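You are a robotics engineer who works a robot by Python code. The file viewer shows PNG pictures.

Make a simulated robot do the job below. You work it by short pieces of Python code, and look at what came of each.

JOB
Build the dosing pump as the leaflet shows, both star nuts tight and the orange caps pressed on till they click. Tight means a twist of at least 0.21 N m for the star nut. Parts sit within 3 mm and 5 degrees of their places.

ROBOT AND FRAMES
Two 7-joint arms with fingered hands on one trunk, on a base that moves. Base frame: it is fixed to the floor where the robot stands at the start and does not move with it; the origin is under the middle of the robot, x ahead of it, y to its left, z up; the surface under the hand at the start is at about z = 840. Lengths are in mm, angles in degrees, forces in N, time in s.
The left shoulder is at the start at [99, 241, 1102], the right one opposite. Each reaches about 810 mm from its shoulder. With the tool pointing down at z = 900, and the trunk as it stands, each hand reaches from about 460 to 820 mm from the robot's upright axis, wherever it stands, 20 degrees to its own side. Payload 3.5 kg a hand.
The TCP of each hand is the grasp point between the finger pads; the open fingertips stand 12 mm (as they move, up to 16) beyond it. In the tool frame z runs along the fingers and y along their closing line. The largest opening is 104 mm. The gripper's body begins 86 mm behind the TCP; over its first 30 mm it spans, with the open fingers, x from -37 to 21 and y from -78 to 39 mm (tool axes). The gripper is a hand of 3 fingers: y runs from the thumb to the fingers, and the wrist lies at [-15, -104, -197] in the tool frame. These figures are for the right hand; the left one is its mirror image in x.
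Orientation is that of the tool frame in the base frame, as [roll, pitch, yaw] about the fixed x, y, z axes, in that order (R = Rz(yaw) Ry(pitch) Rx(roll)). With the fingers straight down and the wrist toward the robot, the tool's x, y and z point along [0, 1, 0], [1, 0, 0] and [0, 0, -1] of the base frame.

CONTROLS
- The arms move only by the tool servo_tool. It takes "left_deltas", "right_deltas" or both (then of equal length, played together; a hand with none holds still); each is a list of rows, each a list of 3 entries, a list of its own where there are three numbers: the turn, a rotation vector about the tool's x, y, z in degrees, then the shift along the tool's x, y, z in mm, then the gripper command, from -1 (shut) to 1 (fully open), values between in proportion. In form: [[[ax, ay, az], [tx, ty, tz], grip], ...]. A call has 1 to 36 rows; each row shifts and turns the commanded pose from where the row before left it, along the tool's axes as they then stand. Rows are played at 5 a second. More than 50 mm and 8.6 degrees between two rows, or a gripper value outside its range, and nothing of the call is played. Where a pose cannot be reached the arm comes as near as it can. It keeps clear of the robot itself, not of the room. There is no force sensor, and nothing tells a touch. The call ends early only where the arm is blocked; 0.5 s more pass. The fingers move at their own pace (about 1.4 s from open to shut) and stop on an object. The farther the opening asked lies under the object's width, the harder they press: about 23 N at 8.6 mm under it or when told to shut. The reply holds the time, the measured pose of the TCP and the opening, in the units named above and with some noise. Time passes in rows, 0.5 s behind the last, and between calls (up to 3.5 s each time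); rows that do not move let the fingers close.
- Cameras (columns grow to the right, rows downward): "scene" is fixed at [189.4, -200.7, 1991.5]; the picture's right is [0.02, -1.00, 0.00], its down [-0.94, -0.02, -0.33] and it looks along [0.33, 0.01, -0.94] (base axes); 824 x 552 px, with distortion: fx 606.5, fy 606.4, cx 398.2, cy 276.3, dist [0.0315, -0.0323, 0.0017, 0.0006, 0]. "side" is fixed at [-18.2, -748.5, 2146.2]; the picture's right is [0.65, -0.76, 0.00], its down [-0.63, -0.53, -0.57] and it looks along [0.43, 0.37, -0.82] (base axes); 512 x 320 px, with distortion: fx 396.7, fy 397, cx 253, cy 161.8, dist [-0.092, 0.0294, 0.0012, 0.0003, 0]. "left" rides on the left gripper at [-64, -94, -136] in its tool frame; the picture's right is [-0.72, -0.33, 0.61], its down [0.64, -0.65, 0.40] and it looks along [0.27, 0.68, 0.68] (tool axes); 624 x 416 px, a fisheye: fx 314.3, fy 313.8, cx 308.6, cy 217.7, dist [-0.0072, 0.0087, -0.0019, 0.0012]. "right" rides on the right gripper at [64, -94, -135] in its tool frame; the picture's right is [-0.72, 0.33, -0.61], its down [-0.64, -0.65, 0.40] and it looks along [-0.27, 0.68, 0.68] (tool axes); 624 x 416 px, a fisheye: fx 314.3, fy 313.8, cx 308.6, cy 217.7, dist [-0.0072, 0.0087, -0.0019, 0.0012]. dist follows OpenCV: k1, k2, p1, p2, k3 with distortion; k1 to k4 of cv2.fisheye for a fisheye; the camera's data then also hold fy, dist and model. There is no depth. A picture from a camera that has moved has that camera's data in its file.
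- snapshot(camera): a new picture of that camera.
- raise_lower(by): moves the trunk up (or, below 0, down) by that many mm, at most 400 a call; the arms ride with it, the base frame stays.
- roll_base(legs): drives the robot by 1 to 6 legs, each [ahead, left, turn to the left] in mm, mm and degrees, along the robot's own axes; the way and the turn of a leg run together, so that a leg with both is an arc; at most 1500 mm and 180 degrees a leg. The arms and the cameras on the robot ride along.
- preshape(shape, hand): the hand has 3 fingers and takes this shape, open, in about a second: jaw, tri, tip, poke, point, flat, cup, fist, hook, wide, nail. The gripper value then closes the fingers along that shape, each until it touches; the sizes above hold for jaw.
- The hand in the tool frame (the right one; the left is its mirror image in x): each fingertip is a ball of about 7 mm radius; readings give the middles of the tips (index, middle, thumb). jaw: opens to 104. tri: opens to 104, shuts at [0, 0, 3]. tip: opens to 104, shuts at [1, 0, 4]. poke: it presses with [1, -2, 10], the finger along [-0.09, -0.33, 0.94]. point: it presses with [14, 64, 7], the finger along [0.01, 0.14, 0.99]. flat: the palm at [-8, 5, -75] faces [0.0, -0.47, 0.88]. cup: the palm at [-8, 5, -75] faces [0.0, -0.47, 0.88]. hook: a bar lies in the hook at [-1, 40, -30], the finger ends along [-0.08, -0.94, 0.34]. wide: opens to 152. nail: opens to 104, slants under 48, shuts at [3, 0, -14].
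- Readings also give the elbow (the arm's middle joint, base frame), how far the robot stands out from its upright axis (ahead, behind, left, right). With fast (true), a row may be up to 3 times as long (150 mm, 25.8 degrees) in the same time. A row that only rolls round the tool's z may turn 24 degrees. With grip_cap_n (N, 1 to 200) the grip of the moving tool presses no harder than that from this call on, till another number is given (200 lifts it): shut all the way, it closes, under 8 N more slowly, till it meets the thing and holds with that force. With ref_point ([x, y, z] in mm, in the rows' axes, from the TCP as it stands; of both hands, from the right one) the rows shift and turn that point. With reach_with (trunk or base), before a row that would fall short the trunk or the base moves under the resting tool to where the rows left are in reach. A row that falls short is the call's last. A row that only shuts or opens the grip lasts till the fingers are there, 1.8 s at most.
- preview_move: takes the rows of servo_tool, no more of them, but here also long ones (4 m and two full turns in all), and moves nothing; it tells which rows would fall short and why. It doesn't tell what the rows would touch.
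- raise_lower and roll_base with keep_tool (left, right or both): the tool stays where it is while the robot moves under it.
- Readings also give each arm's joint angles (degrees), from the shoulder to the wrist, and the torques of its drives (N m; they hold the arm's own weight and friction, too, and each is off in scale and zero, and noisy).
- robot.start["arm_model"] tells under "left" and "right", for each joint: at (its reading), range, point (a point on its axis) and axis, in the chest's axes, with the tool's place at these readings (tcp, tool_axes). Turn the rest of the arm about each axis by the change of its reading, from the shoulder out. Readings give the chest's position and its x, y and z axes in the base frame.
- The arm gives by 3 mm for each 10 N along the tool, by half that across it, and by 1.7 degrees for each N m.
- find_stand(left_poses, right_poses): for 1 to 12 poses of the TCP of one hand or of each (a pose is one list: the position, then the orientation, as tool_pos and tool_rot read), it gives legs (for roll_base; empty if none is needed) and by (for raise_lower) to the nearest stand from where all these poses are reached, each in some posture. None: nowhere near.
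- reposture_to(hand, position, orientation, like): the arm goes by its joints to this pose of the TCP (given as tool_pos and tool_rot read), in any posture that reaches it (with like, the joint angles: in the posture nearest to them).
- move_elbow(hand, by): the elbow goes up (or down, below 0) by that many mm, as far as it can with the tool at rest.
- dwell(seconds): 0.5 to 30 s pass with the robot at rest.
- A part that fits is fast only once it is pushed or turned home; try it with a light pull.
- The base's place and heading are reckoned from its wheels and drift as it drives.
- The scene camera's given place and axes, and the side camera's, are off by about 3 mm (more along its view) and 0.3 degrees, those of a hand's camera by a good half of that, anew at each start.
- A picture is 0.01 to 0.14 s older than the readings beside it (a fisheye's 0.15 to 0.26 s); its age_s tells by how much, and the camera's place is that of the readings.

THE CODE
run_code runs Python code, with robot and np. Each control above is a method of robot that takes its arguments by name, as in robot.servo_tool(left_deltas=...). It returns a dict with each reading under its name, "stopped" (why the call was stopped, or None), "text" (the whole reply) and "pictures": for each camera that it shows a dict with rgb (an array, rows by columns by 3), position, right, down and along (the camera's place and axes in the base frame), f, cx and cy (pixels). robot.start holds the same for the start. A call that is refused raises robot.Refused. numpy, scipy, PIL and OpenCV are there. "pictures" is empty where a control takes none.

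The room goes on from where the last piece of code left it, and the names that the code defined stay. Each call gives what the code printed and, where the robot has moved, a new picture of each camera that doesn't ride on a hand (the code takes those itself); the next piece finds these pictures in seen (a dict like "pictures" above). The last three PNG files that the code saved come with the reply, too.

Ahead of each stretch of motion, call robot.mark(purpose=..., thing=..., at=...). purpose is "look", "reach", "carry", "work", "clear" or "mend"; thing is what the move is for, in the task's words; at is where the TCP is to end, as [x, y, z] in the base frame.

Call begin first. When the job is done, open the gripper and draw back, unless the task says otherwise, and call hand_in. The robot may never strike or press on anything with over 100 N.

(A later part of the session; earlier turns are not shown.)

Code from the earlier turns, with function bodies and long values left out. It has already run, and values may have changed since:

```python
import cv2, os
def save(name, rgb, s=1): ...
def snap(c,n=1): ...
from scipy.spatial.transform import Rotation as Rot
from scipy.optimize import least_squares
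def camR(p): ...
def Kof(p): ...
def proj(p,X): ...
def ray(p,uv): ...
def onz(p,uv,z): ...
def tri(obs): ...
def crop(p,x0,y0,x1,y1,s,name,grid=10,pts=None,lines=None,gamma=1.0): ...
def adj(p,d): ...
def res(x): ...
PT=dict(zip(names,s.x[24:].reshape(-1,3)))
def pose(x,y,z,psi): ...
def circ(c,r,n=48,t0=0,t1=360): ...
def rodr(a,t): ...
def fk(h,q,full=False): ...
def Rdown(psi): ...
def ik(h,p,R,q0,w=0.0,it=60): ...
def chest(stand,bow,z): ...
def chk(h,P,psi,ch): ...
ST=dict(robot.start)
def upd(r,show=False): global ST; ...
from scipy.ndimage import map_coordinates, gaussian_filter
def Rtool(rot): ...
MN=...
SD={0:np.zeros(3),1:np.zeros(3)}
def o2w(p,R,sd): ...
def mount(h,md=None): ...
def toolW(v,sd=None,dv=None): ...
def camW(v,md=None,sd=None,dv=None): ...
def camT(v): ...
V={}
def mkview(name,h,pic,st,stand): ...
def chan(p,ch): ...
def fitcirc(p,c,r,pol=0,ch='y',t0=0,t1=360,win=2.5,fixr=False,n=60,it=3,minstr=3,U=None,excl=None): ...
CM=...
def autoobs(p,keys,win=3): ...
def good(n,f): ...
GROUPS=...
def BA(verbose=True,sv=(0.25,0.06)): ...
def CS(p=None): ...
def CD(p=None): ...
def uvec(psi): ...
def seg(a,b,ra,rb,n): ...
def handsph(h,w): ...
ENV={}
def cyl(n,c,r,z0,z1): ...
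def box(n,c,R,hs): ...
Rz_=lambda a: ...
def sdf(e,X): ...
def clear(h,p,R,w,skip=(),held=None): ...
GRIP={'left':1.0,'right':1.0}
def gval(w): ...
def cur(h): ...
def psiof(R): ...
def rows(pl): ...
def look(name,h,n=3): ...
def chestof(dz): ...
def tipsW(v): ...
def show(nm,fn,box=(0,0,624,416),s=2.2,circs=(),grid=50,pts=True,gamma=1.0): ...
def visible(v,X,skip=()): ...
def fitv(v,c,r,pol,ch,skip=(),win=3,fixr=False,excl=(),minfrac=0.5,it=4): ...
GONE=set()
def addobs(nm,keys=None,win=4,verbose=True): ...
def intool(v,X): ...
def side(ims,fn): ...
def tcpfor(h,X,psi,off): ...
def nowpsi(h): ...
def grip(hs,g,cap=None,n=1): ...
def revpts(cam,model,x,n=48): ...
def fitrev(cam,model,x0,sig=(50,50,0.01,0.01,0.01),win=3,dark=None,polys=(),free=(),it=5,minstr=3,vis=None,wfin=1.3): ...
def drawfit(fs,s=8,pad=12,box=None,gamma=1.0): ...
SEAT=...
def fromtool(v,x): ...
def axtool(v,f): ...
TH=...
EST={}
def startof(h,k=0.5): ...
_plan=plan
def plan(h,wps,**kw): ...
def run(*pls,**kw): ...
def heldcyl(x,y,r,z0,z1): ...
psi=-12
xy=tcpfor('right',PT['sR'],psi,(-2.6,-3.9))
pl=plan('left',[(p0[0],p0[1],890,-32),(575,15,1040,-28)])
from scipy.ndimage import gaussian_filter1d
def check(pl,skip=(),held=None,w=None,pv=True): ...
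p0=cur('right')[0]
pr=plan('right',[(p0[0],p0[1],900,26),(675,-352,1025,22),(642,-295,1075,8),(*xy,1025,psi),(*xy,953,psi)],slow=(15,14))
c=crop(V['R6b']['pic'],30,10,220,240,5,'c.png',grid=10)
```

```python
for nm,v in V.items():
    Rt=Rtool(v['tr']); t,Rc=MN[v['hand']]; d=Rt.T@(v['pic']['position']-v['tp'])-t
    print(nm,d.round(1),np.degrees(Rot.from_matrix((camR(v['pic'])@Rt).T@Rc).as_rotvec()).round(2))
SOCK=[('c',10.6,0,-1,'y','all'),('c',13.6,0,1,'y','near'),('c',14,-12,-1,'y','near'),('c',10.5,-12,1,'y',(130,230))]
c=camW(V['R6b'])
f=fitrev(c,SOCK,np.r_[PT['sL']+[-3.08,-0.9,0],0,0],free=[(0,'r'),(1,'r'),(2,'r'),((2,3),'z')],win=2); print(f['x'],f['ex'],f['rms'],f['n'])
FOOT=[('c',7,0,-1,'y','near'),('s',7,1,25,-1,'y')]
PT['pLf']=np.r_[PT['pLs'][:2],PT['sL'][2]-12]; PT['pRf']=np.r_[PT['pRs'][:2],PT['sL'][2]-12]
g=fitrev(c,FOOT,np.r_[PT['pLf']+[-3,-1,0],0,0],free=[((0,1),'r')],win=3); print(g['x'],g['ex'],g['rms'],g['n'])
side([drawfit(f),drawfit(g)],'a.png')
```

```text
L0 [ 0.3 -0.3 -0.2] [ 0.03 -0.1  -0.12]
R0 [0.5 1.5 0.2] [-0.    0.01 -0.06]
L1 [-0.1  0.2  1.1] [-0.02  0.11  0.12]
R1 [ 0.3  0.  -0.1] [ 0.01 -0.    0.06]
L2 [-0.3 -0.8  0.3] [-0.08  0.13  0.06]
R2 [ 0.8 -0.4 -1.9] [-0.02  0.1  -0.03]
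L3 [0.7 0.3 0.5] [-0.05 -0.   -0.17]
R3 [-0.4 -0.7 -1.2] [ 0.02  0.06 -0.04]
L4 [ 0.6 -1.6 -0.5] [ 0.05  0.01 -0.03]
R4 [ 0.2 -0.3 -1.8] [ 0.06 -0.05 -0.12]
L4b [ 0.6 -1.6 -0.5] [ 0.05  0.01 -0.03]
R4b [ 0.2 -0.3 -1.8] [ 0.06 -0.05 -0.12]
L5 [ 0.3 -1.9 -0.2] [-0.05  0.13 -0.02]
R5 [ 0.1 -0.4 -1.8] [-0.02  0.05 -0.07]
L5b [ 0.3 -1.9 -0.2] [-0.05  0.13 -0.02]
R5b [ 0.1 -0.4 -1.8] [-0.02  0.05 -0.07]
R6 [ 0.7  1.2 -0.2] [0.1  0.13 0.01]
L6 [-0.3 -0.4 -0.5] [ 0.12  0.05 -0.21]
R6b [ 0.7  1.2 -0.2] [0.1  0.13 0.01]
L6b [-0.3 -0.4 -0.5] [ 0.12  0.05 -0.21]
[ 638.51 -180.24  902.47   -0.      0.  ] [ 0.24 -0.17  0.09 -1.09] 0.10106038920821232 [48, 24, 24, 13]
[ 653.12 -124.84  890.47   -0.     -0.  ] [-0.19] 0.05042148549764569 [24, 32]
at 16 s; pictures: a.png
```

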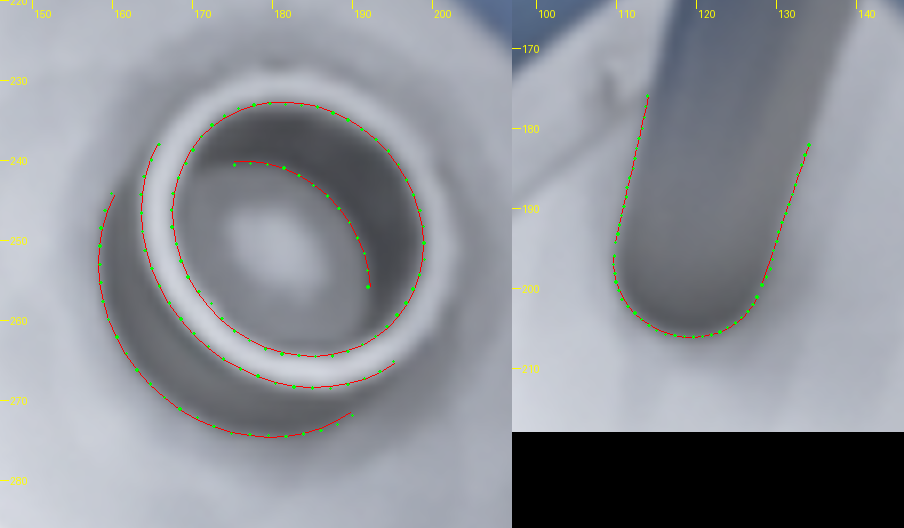

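```python
def toolraw(v):
    if 'avg' not in v:
        Rt=Rtool(v['tr']); t,Rc=MN[v['hand']]; R2=camR(v['pic']).T@Rc
        R=Rot.from_rotvec(0.5*Rot.from_matrix(R2@Rt.T).as_rotvec()).as_matrix()@Rt
        pc=0.5*(v['pic']['position']+v['tp']+Rt@t); v['avg']=(pc-R@t,R)
    return v['avg']
def toolW(v,sd=None,dv=None):
    p,R=o2w(*toolraw(v),SD[v['stand']] if sd is None else sd)
    dv=v.get('dv') if dv is None else dv
    if dv is not None: p=p+dv[:3]; R=Rot.from_rotvec(np.radians(dv[3:])).as_matrix()@R
    return p,R
SOCK=[('c',10.85,0,-1,'y','all'),('c',13.45,0,1,'y','near'),('c',14.05,-13,-1,'y','near'),('c',10.6,-13,1,'y',(130,230))]
FOOT=[('c',6.8,0,-1,'y','near'),('s',6.8,1,14,-1,'y')]
PT['pLf'][2]=PT['pRf'][2]=PT['sL'][2]-13
GROUPS.append(('pLf','pRf'))
PM={'sL':SOCK,'sR':SOCK,'pLf':FOOT,'pRf':FOOT}
def pumpobs(nm,keys=('sL','sR','pLf','pRf'),win=3,shift=(0,0,0),verbose=True,minn=22,polys=()):
    v=V[nm]; c=camW(v); fs=[]
    for n in keys:
        u=proj(c,PT[n])[0]
        if not(6<u[0]<618 and 6<u[1]<410): continue
        skip=(n,) if n[0]=='s' else (n[:2]+'s',n[:2]+'st')
        f=fitrev(c,PM[n],np.r_[PT[n]+shift,0,0],win=win,vis=lambda X: visible(v,X,skip),polys=polys)
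        if f is None: continue
        ok=sum(f['n'])>=minn and f['rms']<0.25 and max(f['sd'][:2])<0.25
        if ok: v['obs'][n]=tuple(proj(c,f['x'][:3])[0]); fs.append(f)
        if verbose: print('  ',nm,n,(f['x'][:3]-PT[n])[:2],f['sd'][:2],round(f['rms'],2),f['n'],'' if ok else 'REJ')
    return fs
for nm in ('L0','R0','L1','R1','L2','R2','R3','L3','L6b'): pumpobs(nm,win=2.5)
fs=pumpobs('R6b',shift=np.array([-2.8,-0.5,0]),polys=[[(257,285),(280,265),(330,265),(330,340),(259,316)]])
V['R6b']['obs'].update(c_nl=(41,222.2))
addobs('L6b',[k for k in CM if k not in('sL','sR')]); addobs('R6b',['gl1'],win=5)
BA(True,sv=(0.5,0.07))
for n in ['sL','sR','pLf','pRf','pLs','pRs','seatR','seatL','c_nl']: print(n,PT[n])
print(np.linalg.norm(PT['sL']-PT['sR']),np.linalg.norm(PT['pLf']-PT['pRf']),(PT['sL']+PT['sR'])/2,(PT['pLf']+PT['pRf'])/2)
side([drawfit(f,6) for f in fs],'a.png')
```

```text
L0 sL [-0.54  0.36] [0.14 0.14] 0.2 [48, 24, 24, 13] 
   L0 sR [-0.09  0.44] [0.13 0.14] 0.2 [48, 24, 24, 13] 
   L0 pLf [ 0.42 -0.52] [0.18 0.15] 0.1 [24, 16] 
   L0 pRf [ 0.71 -0.26] [0.21 0.23] 0.15 [24, 16] 
   R0 sL [-0.11  0.33] [0.12 0.11] 0.2 [48, 24, 24, 13] 
   R0 sR [-0.07  0.47] [0.15 0.13] 0.3 [48, 24, 24, 12] REJ
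   R0 pLf [1.54 0.32] [0.19 0.16] 0.15 [24, 16] 
   R0 pRf [1.49 0.51] [0.15 0.12] 0.1 [24, 16] 
   L1 sL [-0.3   0.53] [0.12 0.11] 0.2 [48, 24, 24, 13] 
   L1 sR [-0.44  0.65] [0.11 0.11] 0.15 [48, 24, 24, 13] 
   L1 pLf [ 0.62 -0.54] [0.21 0.13] 0.13 [24, 16] 
   L1 pRf [0.36 0.5 ] [0.16 0.17] 0.13 [24, 16] 
   R1 sL [-0.26 -0.37] [0.15 0.16] 0.34 [48, 24, 24, 12] REJ
   R1 sR [-0.33 -0.13] [0.12 0.14] 0.25 [48, 24, 24, 13] REJ
   R1 pLf [ 1.03 -0.06] [0.17 0.17] 0.1 [24, 15] 
   R1 pRf [1.11 0.12] [0.16 0.13] 0.1 [24, 16] 
   L2 sL [-0.34  0.46] [0.11 0.12] 0.25 [48, 24, 24, 13] 
   L2 sR [-0.31  0.47] [0.11 0.11] 0.2 [48, 24, 24, 13] 
   L2 pLf [ 0.75 -0.4 ] [0.15 0.1 ] 0.05 [24, 16] 
   L2 pRf [0.56 0.38] [0.15 0.19] 0.1 [24, 16] 
   R2 sL [0.43 0.91] [0.13 0.14] 0.28 [48, 24, 24, 10] REJ
   R2 sR [0.43 1.08] [0.12 0.12] 0.29 [48, 24, 24, 13] REJ
   R2 pLf [1.88 1.59] [0.17 0.17] 0.1 [24, 14] 
   R2 pRf [1.51 1.15] [0.13 0.11] 0.06 [24, 16] 
   R3 sL [-0.18 -0.68] [0.09 0.17] 0.5 [24, 7, 13, 7] REJ
   R3 sR [-0.59  0.08] [0.05 0.09] 0.18 [20, 10, 10, 4] 
   R3 pLf [0.14 0.34] [0.1  0.13] 0.13 [24, 10] 
   R3 pRf [ 0.28 -0.03] [0.05 0.05] 0.19 [24, 16] 
   L3 pLf [ 1.78 -0.95] [0.2  0.21] 0.13 [24, 16] 
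   L6b sL [-0.72  1.17] [0.11 0.11] 0.25 [48, 24, 24, 11] REJ
   L6b sR [-0.48  1.64] [0.11 0.13] 0.25 [48, 24, 24, 11] REJ
   L6b pLf [ 0.71 -0.05] [0.12 0.1 ] 0.05 [24, 16] 
   L6b pRf [0.61 0.92] [0.16 0.27] 0.2 [24, 16] REJ
   R6b sL [-2.57 -0.44] [0.04 0.04] 0.1 [48, 24, 24, 13] 
   R6b sR [-2.33  0.72] [0.05 0.06] 0.2 [33, 19, 24, 13] 
   R6b pLf [-1.71 -1.7 ] [0.07 0.05] 0.05 [24, 16] 
   R6b pRf [-1.48  0.95] [0.07 0.08] 0.1 [24, 16] 
   L6b b1 [-0.2  0.4] [0.06 0.43] r 5.07 0.09 60 
   L6b b2 [-0.3  0.6] [0.14 0.66] r 11.61 0.01 60 
   L6b ring1 [-0.5  0.6] [0.25 0.69] r 23.09 0.09 50 
   L6b greenL [0.1 0.2] [-0.28  0.09] r 13.54 0.19 60 
   L6b capL [0.  0.5] [-0.37  0.48] r 12.92 0.18 60 
   L6b nutL [-0.1  0.5] [-0.18  0.51] r 3.9 0.1 60 
   R6b gl1 [-2.4  1.6] [-2.74  5.89] r 5.38 0.1 51 REJ
ML [ 1.33 -1.32  0.99 -0.02  0.14  0.  ] +- [0.74 0.73 1.04 0.07 0.08 0.08]
MR [-2.96  1.62 -0.9  -0.15 -0.1  -0.21] +- [0.71 0.72 1.04 0.08 0.06 0.07]
SD {1: array([-0.49,  0.17,  0.09])}
S 44 rms 0.17  []
D 26 rms 0.21  [('c_nr', 0.7)]
L0 35 rms 0.2 [ 0.24 -0.02  0.3  -0.07 -0.05  0.02] [('c_nl', 0.7)]
R0 35 rms 0.28 [-0.17 -0.06  0.12  0.03 -0.07  0.04] [('pRs', 0.9), ('p1t', 0.9)]
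L1 22 rms 0.07 [-0.48  0.87  0.26  0.05  0.03 -0.02] []
R1 14 rms 0.13 [-0.32  0.08 -0.78 -0.04  0.06 -0.04] []
L2 20 rms 0.12 [ 0.66  0.01 -1.14  0.05  0.    0.  ] []
R2 13 rms 0.13 [ 0.13 -0.52 -0.44 -0.03  0.04 -0.01] []
L3 8 rms 0.11 [-0.73 -0.15  0.35 -0.04  0.03  0.  ] []
R3 8 rms 0.4 [-0.06 -0.4  -0.43  0.01  0.03  0.  ] [('p2d', 1.1)]
R6b 5 rms 0.38 [ 0.76  0.38  1.63  0.03 -0.01  0.03] [('c_nl', 0.8)]
L6b 7 rms 0.09 [ 0.03 -0.26  0.13  0.01 -0.01 -0.02] []
sL [ 641.69 -179.15  902.01]
sR [ 626.71 -237.18  902.03]
pLf [ 656.42 -123.02  889.56]
pRf [ 612.39 -293.66  889.5 ]
pLs [ 655.84 -122.39  999.3 ]
pRs [ 611.67 -293.71  999.3 ]
seatR [ 696.2  -356.44  861.08]
seatL [536.29 127.06 861.12]
c_nl [623.07 -71.19 846.56]
59.933767500525875 176.22782034290637 [ 634.2  -208.17  902.02] [ 634.41 -208.34  889.53]
at 16 s; pictures: a.png
```

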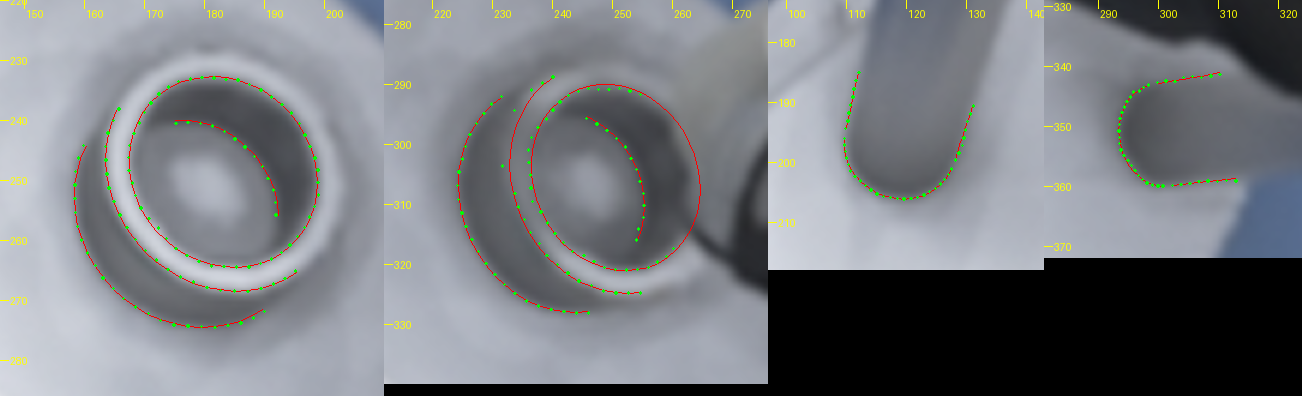

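```python
for nm,n in (('R4b','seatR'),('L4b','seatL')):
    f=fitrev(camW(V[nm]),SEAT,np.r_[PT[n],0,0],dark=45,win=3); V[nm]['obs'][n]=tuple(proj(f['cam'],f['x'][:3])[0])
    pumpobs(nm); addobs(nm,[k for k in CM if k not in('sL','sR')])
V['R3']['obs'].pop('p2d',None)
BA(2,sv=(0.8,0.07))
for nm,n in (('R4b','seatR'),('L4b','seatL')): print(nm,intool(nm,PT[n]),V[nm]['dv'],list(V[nm]['obs']))
TH['right']=[(255,312),(264,298),(276,291),(288,290),(294,293),(330,293),(330,340),(255,340)]
ims=[]
for nm,g in (('R6b',(-2,-4.2,0)),('L6b',(2.4,-2.1,0))):
    f=fitrev(camW(V[nm]),SEAT[:3]+[('c',10,-20.3,0,'y','near'),('s',10,-18,-3,0,'r')],np.r_[fromtool(nm,g),0,0],sig=(20,20,0.5,10,10),dark=45,polys=[TH[V[nm]['hand']]],win=3); print(nm,intool(nm,f['x'][:3]),axtool(nm,f),f['sd'],f['rms'],f['n'],'bottom',intool(nm,f['x'][:3]-20.3*f['axis'])); ims.append(drawfit(f))
side(ims,'a.png')
show('R4b','b.png')
```

```text
R4b sR [1.04 1.59] [0.05 0.09] 0.24 [15, 8, 10, 2] 
   R4b pRf [0.98 0.59] [0.06 0.05] 0.39 [24, 16] REJ
   R4b p2d [ 3.  -0.7] [ 2.4  -1.55] r 14.83 0.09 35 
   L4b b1 [-1.2  1.2] [0.84 1.44] r 4.38 0.11 60 
   L4b nutL [-0.6  0.7] [0.24 0.66] r 3.86 0.1 60 
ML [ 1.23 -1.12  0.65  0.01  0.11 -0.  ] +- [0.82 0.82 1.06 0.07 0.08 0.08]
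MR [-2.98  1.55 -0.73 -0.08 -0.07 -0.15] +- [0.8  0.81 1.06 0.08 0.07 0.08]
SD {1: array([-0.44,  0.21,  0.08])}
L4b 3 rms 0.07 [-0.7  -0.19  0.45 -0.03  0.01  0.01] []
R4b 3 rms 0.12 [-0.16 -0.02 -1.1   0.03  0.01 -0.05] []
R6b 5 rms 0.27 [ 0.82  0.38  2.51  0.02 -0.    0.04] []
L6b 7 rms 0.09 [ 0.19 -0.14  0.09  0.02 -0.01 -0.02] []
R4b [-1.06  1.15 -0.05] [-0.16 -0.02 -1.1   0.03  0.01 -0.05] ['seatR', 'sR', 'p2d']
L4b [1.96 1.57 0.36] [-0.7  -0.19  0.45 -0.03  0.01  0.01] ['seatL', 'b1', 'nutL']
R6b [-2.06 -3.29  0.23] [5.36 3.34] [0.25 0.24 0.43 0.4  0.79] 0.14549124677268024 [11, 11, 33, 7, 8] bottom [-3.96 -4.47 20.41]
L6b [ 1.96 -0.13  0.03] [-1.83  1.63] [0.39 0.09 0.46 0.54 0.77] 0.19668120086978505 [10, 10, 29, 9, 9] bottom [ 2.61 -0.71 20.31]
at 16 s; pictures: a.png, b.png
```

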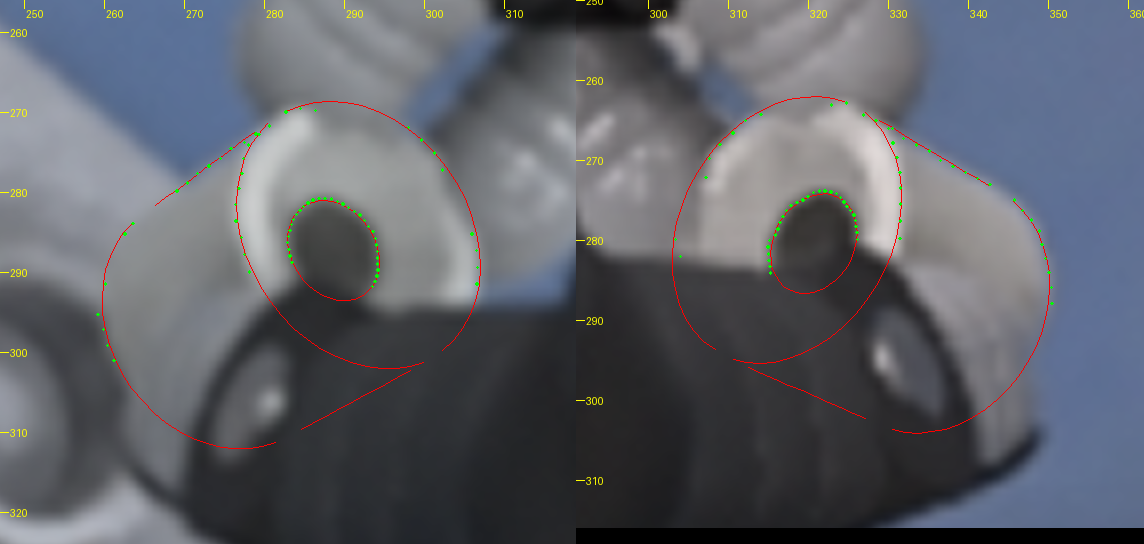

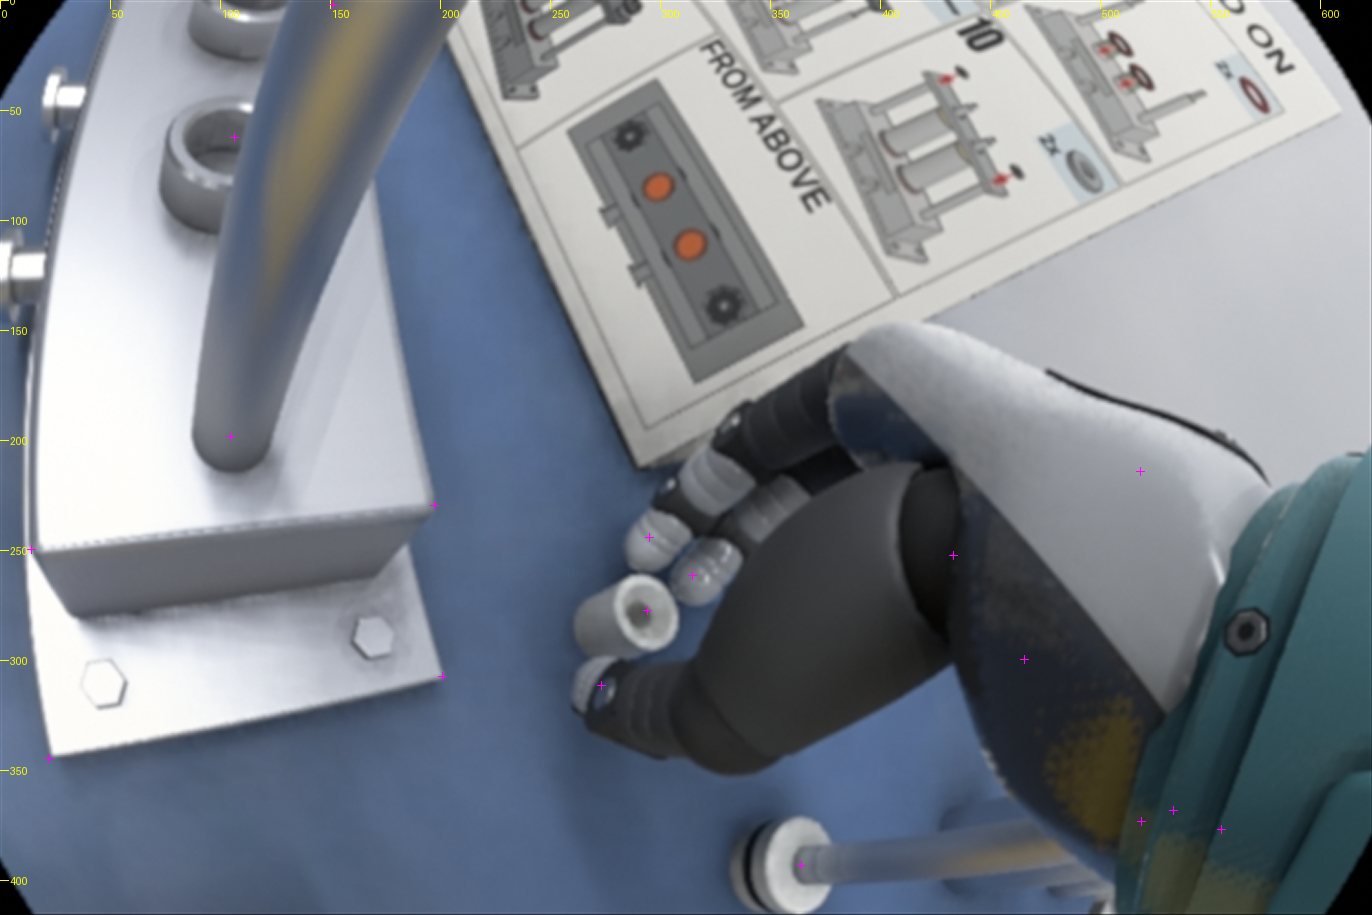

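```python
def fitmulti(views,x0,sig=(50,50,0.01,0.01,0.01),win=3,free=(),it=5,minstr=3,wfin=1.3):
    x0=np.array(x0,float); x=x0.copy(); ex=np.zeros(len(free)); sig=np.array(sig,float)
    for v in views:
        cam=v['cam']; bad=np.zeros(cam['rgb'].shape[:2],np.uint8); v['chs']={}
        if v.get('dark'): bad|=(chan(cam,'y')<v['dark']).astype(np.uint8); bad=cv2.dilate(cv2.morphologyEx(bad,cv2.MORPH_OPEN,np.ones((7,7),np.uint8)),np.ones((5,5),np.uint8))
        for pl in v.get('polys',()): cv2.fillPoly(bad,[np.array(pl,np.int32)],1)
        v['bad']=bad
    def world(x,ex,k,X,e):
        for (kk,ty),d in zip(free,ex):
            if k in np.atleast_1d(kk): X=X+(e*d if ty=='r' else np.array([0,0,d]))
        return X@Rot.from_rotvec(np.radians([x[3],x[4],0])).as_matrix().T+x[:3]
    for i in range(it):
        w_=max(wfin,win*0.6**i); Ms=[]; Rm=Rot.from_rotvec(np.radians([x[3],x[4],0])).as_matrix()
        for vi,v in enumerate(views):
            cam=v['cam']; bad=v['bad']
            for k,X,T_,e,pol,ch in revpts(cam,v['model'],x):
                if ch not in v['chs']: v['chs'][ch]=chan(cam,ch)
                Xw=world(x,ex,k,X,e); u=proj(cam,Xw); tg=proj(cam,Xw+0.05*T_@Rm.T)-u; tg/=np.linalg.norm(tg,axis=1,keepdims=True)
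                nr=np.stack([tg[:,1],-tg[:,0]],1); nr*=np.sign(((proj(cam,Xw+0.05*e@Rm.T)-u)*nr).sum(1))[:,None]
                s=np.arange(-w_-1,w_+1.01,0.05); Q=u[:,None]+s[None,:,None]*nr[:,None]
                pr=map_coordinates(v['chs'][ch],[Q[...,1],Q[...,0]],order=3,mode='nearest'); g=-gaussian_filter(pr,(0,8),order=(0,1),mode='nearest')*20
                g=(np.abs(g) if pol==0 else g*pol)[:,20:-20]; ss=s[20:-20]; j=g.argmax(1); st_=g.max(1); m=u+ss[j][:,None]*nr
                ui=np.clip(np.round(u).astype(int),0,[bad.shape[1]-1,bad.shape[0]-1])
                ok=(j>0)&(j<len(ss)-1)&(st_>v.get('minstr',minstr))&(bad[ui[:,1],ui[:,0]]==0)&(u.min(1)>2)&(u[:,0]<bad.shape[1]-3)&(u[:,1]<bad.shape[0]-3)
                if v.get('vis') is not None: ok&=v['vis'](Xw)
                Ms.append((vi,k,X[ok],e[ok],m[ok],nr[ok]))
        def f(z):
            return np.concatenate([((proj(views[vi]['cam'],world(z[:5],z[5:],k,X,e))-m)*nr).sum(1)/0.3 for vi,k,X,e,m,nr in Ms if len(X)]+[(z[:5]-x0)/sig,z[5:]/5])
        N=sum(len(m[2]) for m in Ms)
        if N<6: return None
        def loss(z2):
            rho=np.stack([np.log1p(z2),1/(1+z2),-1/(1+z2)**2]); rho[0,N:]=z2[N:]; rho[1,N:]=1; rho[2,N:]=0; return rho
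        so=least_squares(f,np.r_[x,ex],loss=loss,x_scale=np.r_[np.minimum(sig,1),np.ones(len(ex))]); x=so.x[:5]; ex=so.x[5:]
    J=so.jac; sd=np.sqrt(np.diag(np.linalg.pinv(J.T@J))); Rm=Rot.from_rotvec(np.radians([x[3],x[4],0])).as_matrix(); per=[]
    for vi,v in enumerate(views):
        lines=[]; model=v['model']
        for k,X,T_,e,pol,ch in revpts(v['cam'],model,x):
            u=proj(v['cam'],world(x,ex,k,X,e))
            if model[k][0]=='c': lines.append(np.vstack([u,u[:1]]) if model[k][5]=='all' else u)
            else: lines+=np.split(u,len(model[k][6]) if len(model[k])>6 else 2)
        per.append(dict(cam=v['cam'],lines=lines,m=np.vstack([m[4] for m in Ms if m[0]==vi])))
    return dict(x=x,ex=ex,sd=sd,rms=round(0.3*float(np.sqrt(np.median(so.fun[:N]**2))),2),n=[len(m[2]) for m in Ms],axis=Rm[:,2],per=per)
SEATH=SEAT[:3]+[('c',10,-20.3,0,'y','near'),('s',10,-18,-3,0,'r')]
f=fitmulti([dict(cam=camW(V['R6b']),model=SEATH,dark=45,polys=[TH['right']]),dict(cam=camW(V['L6b']),model=[SEATH[0],('c',9.8,0,1,'y','near'),SEATH[2],('c',10,-20.3,1,'r','near'),('s',10,-18,-3,1,'r')],polys=[[(443,55),(462,55),(462,80),(452,76),(443,70)]])],np.r_[fromtool('R6b',(-2.06,-3.3,0.2)),-3,4],sig=(20,20,3,10,10),win=2.5)
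print(f['x'],intool('R6b',f['x'][:3]),axtool('R6b',f),f['sd'],f['rms'],f['n'],'bottom',f['x'][:3]-20.3*f['axis'],PT['sR'])
side([drawfit(f['per'][0],9),drawfit(f['per'][1],13)],'a.png')
```

```text
[ 627.48 -234.22  956.1    -4.83    3.85] [-1.89 -3.51 -0.12] [5.71 2.84] [0.2  0.19 0.33 0.36 0.69] 0.21 [11, 11, 33, 5, 8, 16, 10, 22, 9, 10] bottom [ 626.11 -235.93  935.91] [ 627.13 -237.17  902.54]
at 16 s; pictures: a.png
```

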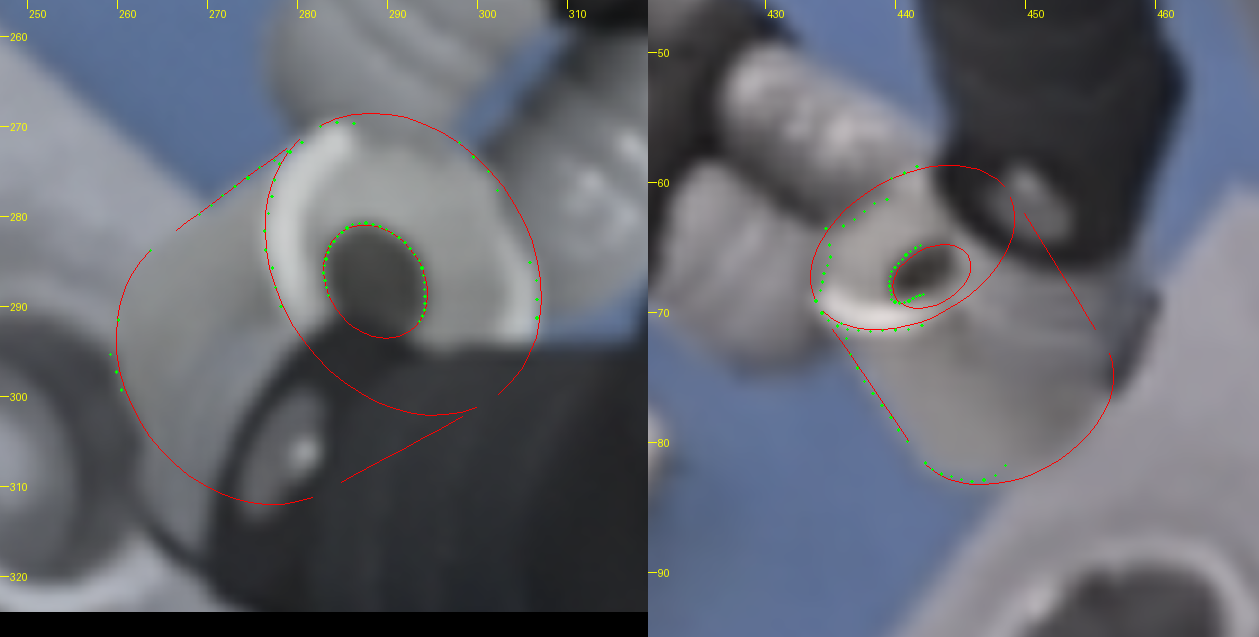

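```python
def relplan(h,T0,T1,n,g=None,ease=True,hold=0,lat=0.65):
    """straight move; lateral part and turn are finished in the first `lat` share"""
    (p0,R0),(p1,R1)=T0,T1; rv=Rot.from_matrix(R1@R0.T).as_rotvec(); t=np.arange(1,n+1)/n
    sm=lambda t: t*t*(3-2*t) if ease else t
    a=sm(t); b=sm(np.clip(t/lat,0,1))
    poses=[(p0+(p1-p0)*[bb,bb,aa],Rot.from_rotvec(rv*bb).as_matrix()@R0) for aa,bb in zip(a,b)]+[(p1,R1)]*hold
    g0=GRIP[h]; gs=np.r_[g0+((g0 if g is None else g)-g0)*t,[g0 if g is None else g]*hold]
    return dict(h=h,start=T0,poses=poses,gs=gs,rel=True)
def runrel(*pls,**kw):
    rr={pl['h']:rows(pl) for pl in pls}; n=max(len(x) for x in rr.values()); before={pl['h']:cur(pl['h']) for pl in pls}; est={pl['h']:startof(pl['h']) for pl in pls}
    for h in rr: rr[h]+= [[[0,0,0],[0,0,0],rr[h][-1][2]]]*(n-len(rr[h]))
    r=upd(robot.servo_tool(**{h+'_deltas':x for h,x in rr.items()},**kw))
    for pl in pls:
        h=pl['h']; GRIP[h]=float(pl['gs'][-1]); (p0,R0),(p1,R1)=pl['start'],pl['poses'][-1]
        EST[h]=(est[h][0]+p1-p0,R1@R0.T@est[h][1]); p,R=cur(h)
        print(h,'at',p,'moved',p-before[h][0],'asked',p1-p0,'rot',ST[h+'_tool_rot'],'w',ST[h+'_width'],'t',ST['time'])
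    extra=[l for l in r['text'].split('\n') if l.split(':')[0] not in robot.start and 'joints allow' not in l]
    if extra: print(extra)
    return r
def placepose(T,ref,target,tilt=(0,0),k=1.0):
    """tool pose that puts world point ref (riding with the tool) at target, undoing k of the part's tilt"""
    p,R=T; Q=Rot.from_rotvec(np.radians([-k*tilt[0],-k*tilt[1],0])).as_matrix()
    return np.array(target)+Q@(p-ref),Q@R
T0=toolW(V['R6b']); bot=f['x'][:3]-20.3*f['axis']
T1=placepose(T0,bot,PT['sR']+[0,0,3],f['x'][3:],0.65)
print(clear('right',*T1,13,('sR','table'))[:3], clear('right',T1[0]-[0,0,13],T1[1],24,('sR','table'))[:3])
runrel(relplan('right',T0,T1,5))
look('R7','right'); look('L7','left')
side([crop(V['R7']['pic'],235,245,325,335,8,None),crop(V['L7']['pic'],425,60,485,120,11,None)],'a.png')
```

```text
[(11.0, 'pRst', 31), (23.0, 'pRs', 30), (24.5, 'block', 10)] [(10.2, 'pRst', 31), (11.3, 'block', 20), (15.6, 'pRs', 31)]
right at [ 629.92 -235.95  922.4 ] moved [  0.   -2.1 -31.1] asked [  0.13  -2.35 -30.04] rot [178.1, -3.7, 78.1] w 12.6 t 17.2
at 17 s; pictures: scene, side, a.png
```

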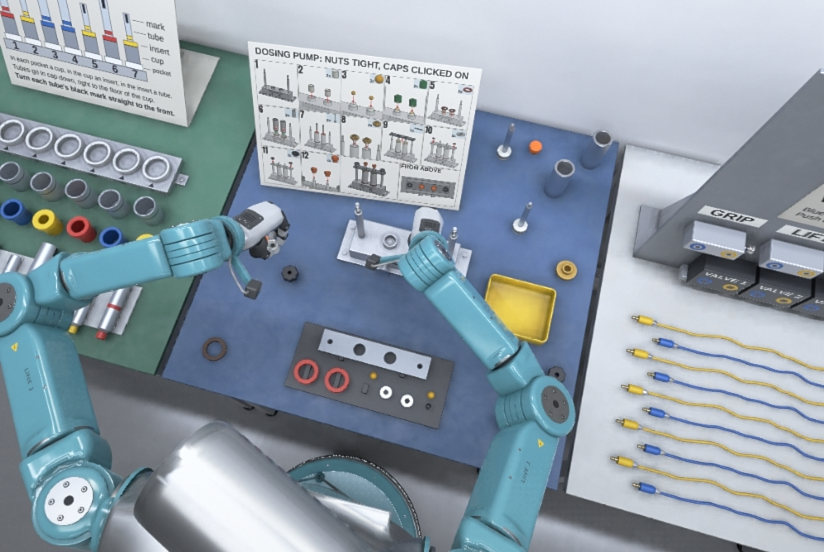

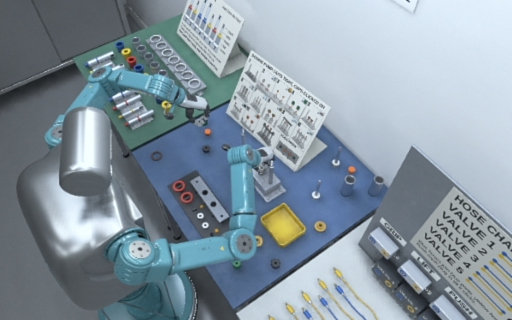

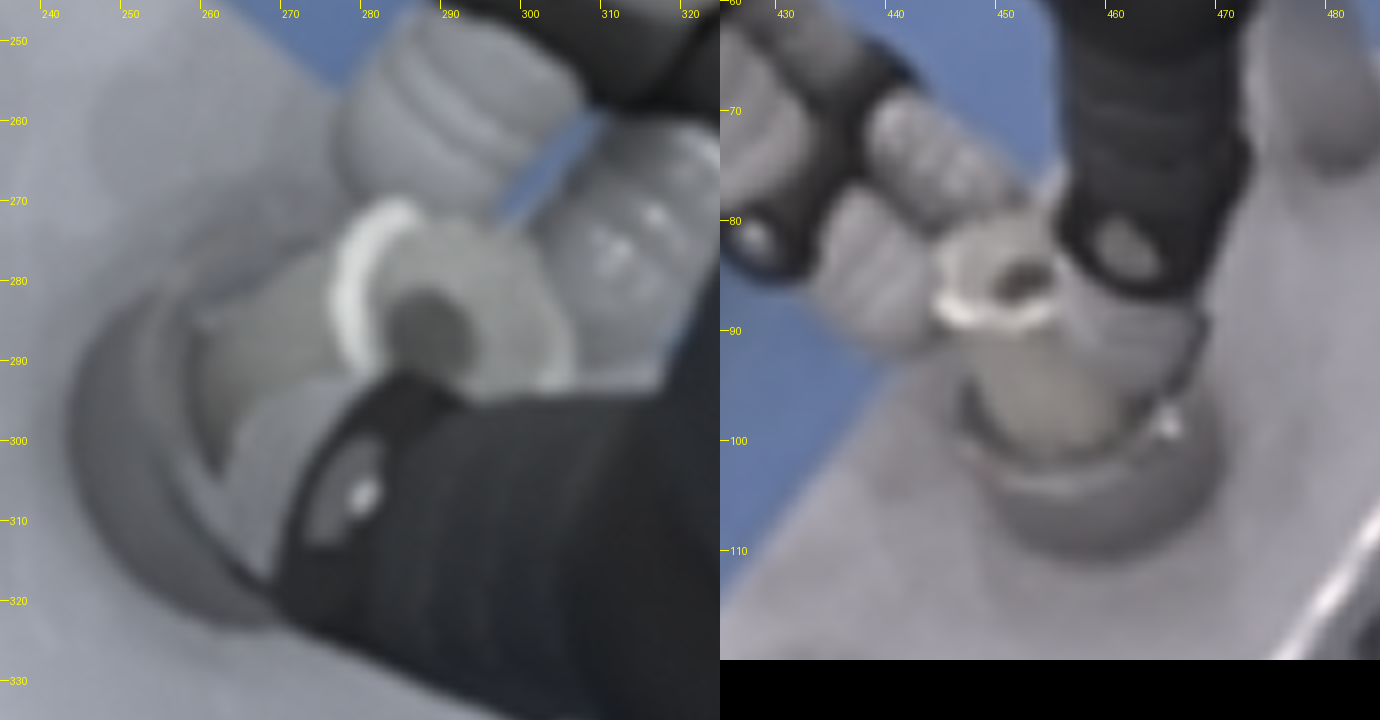

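```python
def pnp(nm,sv=(1.2,0.07),verbose=True):
    v=V[nm]; ns=[n for n in v['obs'] if n in PT]; X=np.array([PT[n] for n in ns]); U=np.array([v['obs'][n] for n in ns]); sg=np.array([sv[0]]*3+[sv[1]]*3)
    so=least_squares(lambda d: np.r_[((proj(camW(v,dv=d),X)-U)/0.2).ravel(),d/sg],np.zeros(6),loss='soft_l1',f_scale=2); v['dv']=so.x
    if verbose: print(nm,'dv',so.x,dict(zip(ns,(0.2*np.linalg.norm(so.fun[:-6].reshape(-1,2),axis=1)).round(2).tolist())),'sd',np.sqrt(np.diag(np.linalg.inv(so.jac.T@so.jac)))[:3])
def locate(nm,keys=('sL','sR','pLf','pRf'),dv0=None,others=(),**kw):
    v=V[nm]
    if dv0 is not None: v['dv']=np.array(dv0,float)
    for it in range(2):
        v['obs']={}; fs=pumpobs(nm,keys,win=4 if it==0 else 2,verbose=False,**kw)
        if others: addobs(nm,others,win=4 if it==0 else 2,verbose=False)
        if v['obs']: pnp(nm,verbose=it==1)
    return fs
locate('R7',('sL','pLf','pRf'),dv0=V['R6b']['dv']); V['L7']['dv']=V['L6b']['dv'].copy()
f=fitmulti([dict(cam=camW(V['R7']),model=SEAT[:3]+[('c',10,-20.3,1,'y','near'),('s',10,-18,-3,1,'y')],dark=45,polys=[TH['right']]),dict(cam=camW(V['L7']),model=[SEATH[0],('c',9.8,0,1,'y','near'),SEATH[2],('c',10,-20.3,1,'y','near'),('s',10,-18,-3,1,'y')],polys=[[(455,70),(475,70),(475,100),(460,97),(455,90)]])],np.r_[fromtool('R7',(-1.9,-3.5,-0.1)),-1.7,1.3],sig=(20,20,1,3,3),win=2)
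bot=f['x'][:3]-20.3*f['axis']
print(f['x'],intool('R7',f['x'][:3]),axtool('R7',f),f['sd'],f['rms'],f['n'],'bottom-socket',bot-PT['sR'])
g=fitrev(camW(V['R7']),[('c',14.05,-13,-1,'y','near')],np.r_[PT['sR'],0,0],win=2); print(g['x'][:3]-PT['sR'])
side([drawfit(f['per'][0],9),drawfit(f['per'][1],13)],'a.png')
```

```text
R7 dv [ 1.6  -0.59  0.28  0.02 -0.01 -0.01] {'sL': 0.12, 'pLf': 0.06, 'pRf': 0.07} sd [0.14 0.1  0.2 ]
[ 627.61 -236.88  923.34   -2.18    0.68] [-1.69 -4.1  -0.88] [6.06 2.21] [0.21 0.17 0.31 0.3  0.63] 0.25 [9, 11, 31, 6, 9, 15, 12, 34, 12, 8] bottom-socket [ 0.24 -0.49  0.51]
[0.01 0.36 0.  ]
at 17 s; pictures: a.png
```

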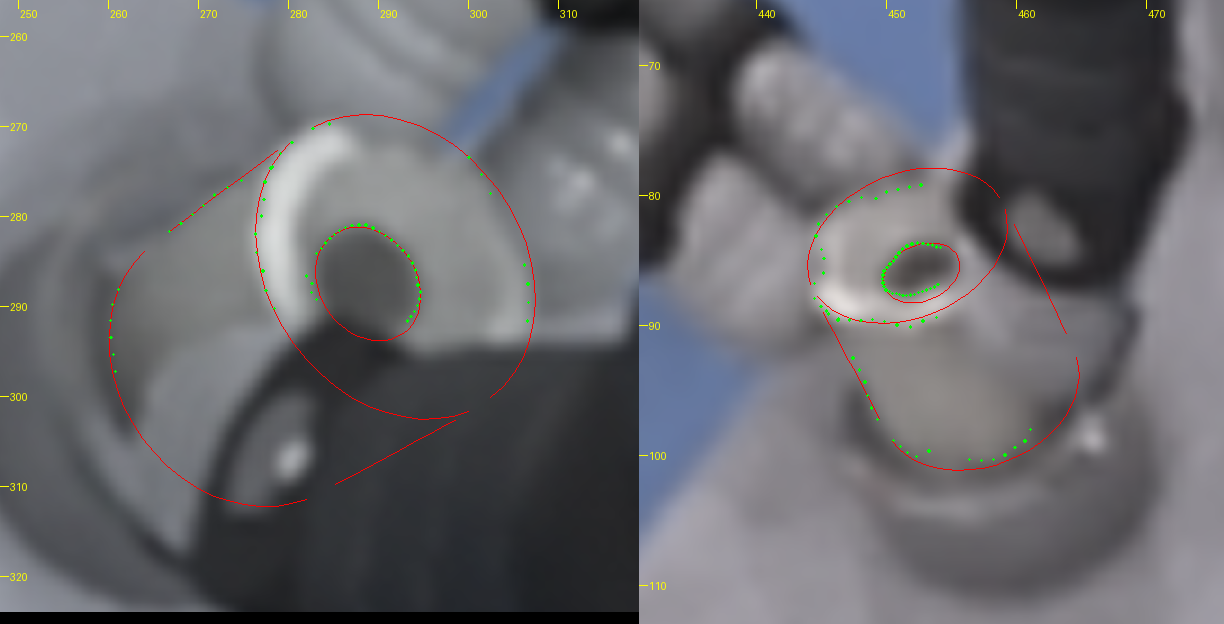

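```python
T0=toolW(V['R7']); T1=(T0[0]+[-0.3,0.5,-8.3],T0[1])
runrel(relplan('right',T0,T1,3,lat=0.34))
look('R8','right'); look('L8','left'); locate('R8',('sL','pLf','pRf'),dv0=V['R7']['dv']); print(toolW(V['R8'])[0]-T0[0],ST['right_fingertips'])
side([crop(V['R8']['pic'],235,245,325,335,8,None),crop(V['L8']['pic'],425,60,485,120,11,None)],'a.png')
```

```text
right at [ 630.02 -235.85  914.4 ] moved [ 0.1  0.1 -8. ] asked [-0.3  0.5 -8.3] rot [178.0, -3.7, 78.2] w 12.7 t 18.0
R8 dv [ 1.08 -0.74  1.07  0.    0.    0.  ] {'sL': 0.06, 'pLf': 0.04} sd [0.32 0.1  0.48]
[-0.42 -0.5  -6.73] [[5.8, 10.3, 3.8], [-11.9, 9.6, 3.1], [0.7, -16.4, 2.7]]
at 18 s; pictures: scene, side, a.png
```

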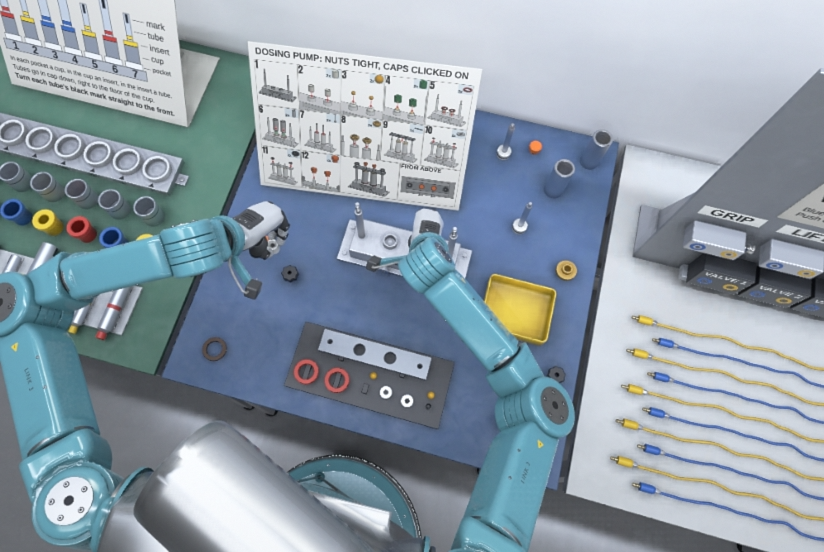

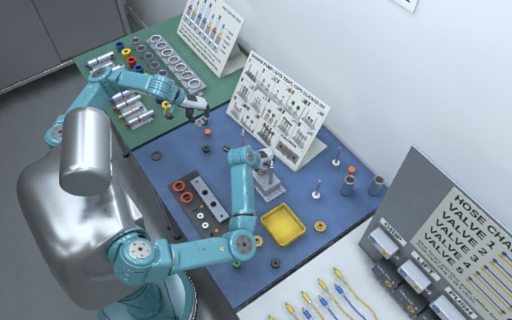

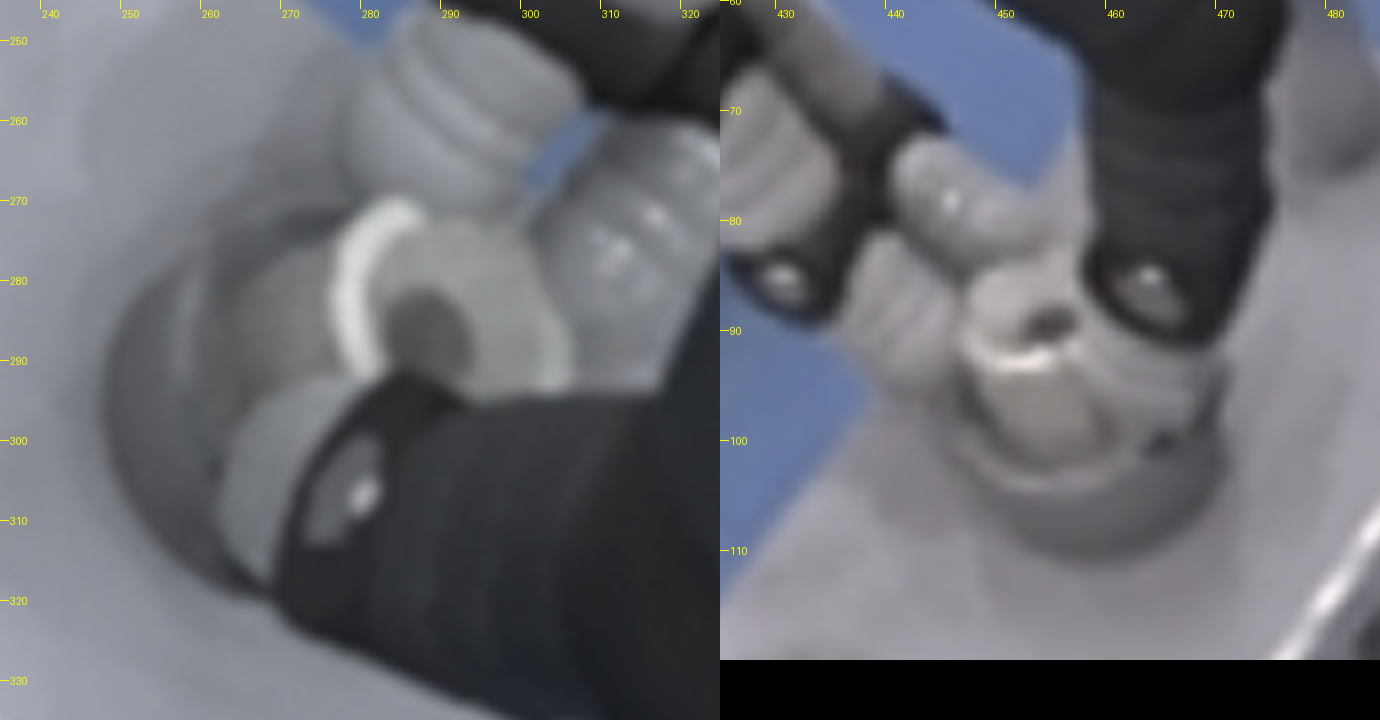

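```python
robot.mark(purpose='clear',thing='white valve seat',at=[470,-315,1005])
grip(['right'],gval(27))
p0=cur('right')[0]
pr=plan('right',[(p0[0],p0[1],945,-12),(585,-235,990,-8),(470,-315,1005,12)])
cr=check(pr,skip=('sR',))
psi=-18; xy=tcpfor('left',PT['sL'],psi,(-2.5,-0.7))
pl=plan('left',[(590,-75,1075,-22),(628,-160,1070,-19),(*xy,1010,psi),(*xy,953,psi)],slow=(15,12))
cl=check(pl,held=heldcyl(2.5,-0.7,10,0,20.5),w=14,skip=('table',))
def delay(pl,n):
    q=dict(pl); q['poses']=[pl['start']]*n+pl['poses']; q['gs']=np.r_[[GRIP[pl['h']]]*n,pl['gs']]; return q
def handgap(a,b):
    n=max(len(a['poses']),len(b['poses'])); best=1e9
    for i in range(n):
        X=[]
        for pl in (a,b):
            j=min(i,len(pl['poses'])-1); S=handsph(pl['h'],(pl['gs'][j]+1)*52); p,R=pl['poses'][j]; X.append((S[:,:3]@R.T+p,S[:,3]))
        best=min(best,(np.linalg.norm(X[0][0][:,None]-X[1][0][None],axis=2)-X[0][1][:,None]-X[1][1][None]).min())
    return round(best,1)
pl=delay(pl,4); print('gap',handgap(pr,pl))
side([crop(snap('right'),235,245,325,335,8,None),crop(snap('left'),425,60,485,120,11,None)],'a.png')
```

```text
right w 26.7 [[7.0, 21.7, 3.4], [-10.7, 20.0, 3.5], [-0.2, -22.0, 2.3]] [ 630.02 -235.75  914.  ] [178.0, -3.7, 78.3] t 19.3
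right 11 rows; clearance [(13.1, 'block', 0.0, 0), (16.8, 'pRst', 0.0, 31), (22.5, 'pRs', 0.0, 31), (63.6, 'sL', 3.0, 0)] every row is in reach
left 13 rows; clearance [(28.3, 'sL', 13.0, 43), (30.1, 'pLst', 13.0, 30), (38.6, 'pLs', 9.3, 10), (100.4, 'pRst', 8.7, 1)] left hand would fall short: row 10, 11, 12, 13 (row 10: the arm would meet the other arm; short by 12.0 mm and 0.0 degrees; the last pose is in reach with the trunk moved by -50.0 mm; with reach_with the robot looks for a place from which the rows are in reach)
gap 55.9
at 19 s; pictures: scene, side, a.png
```

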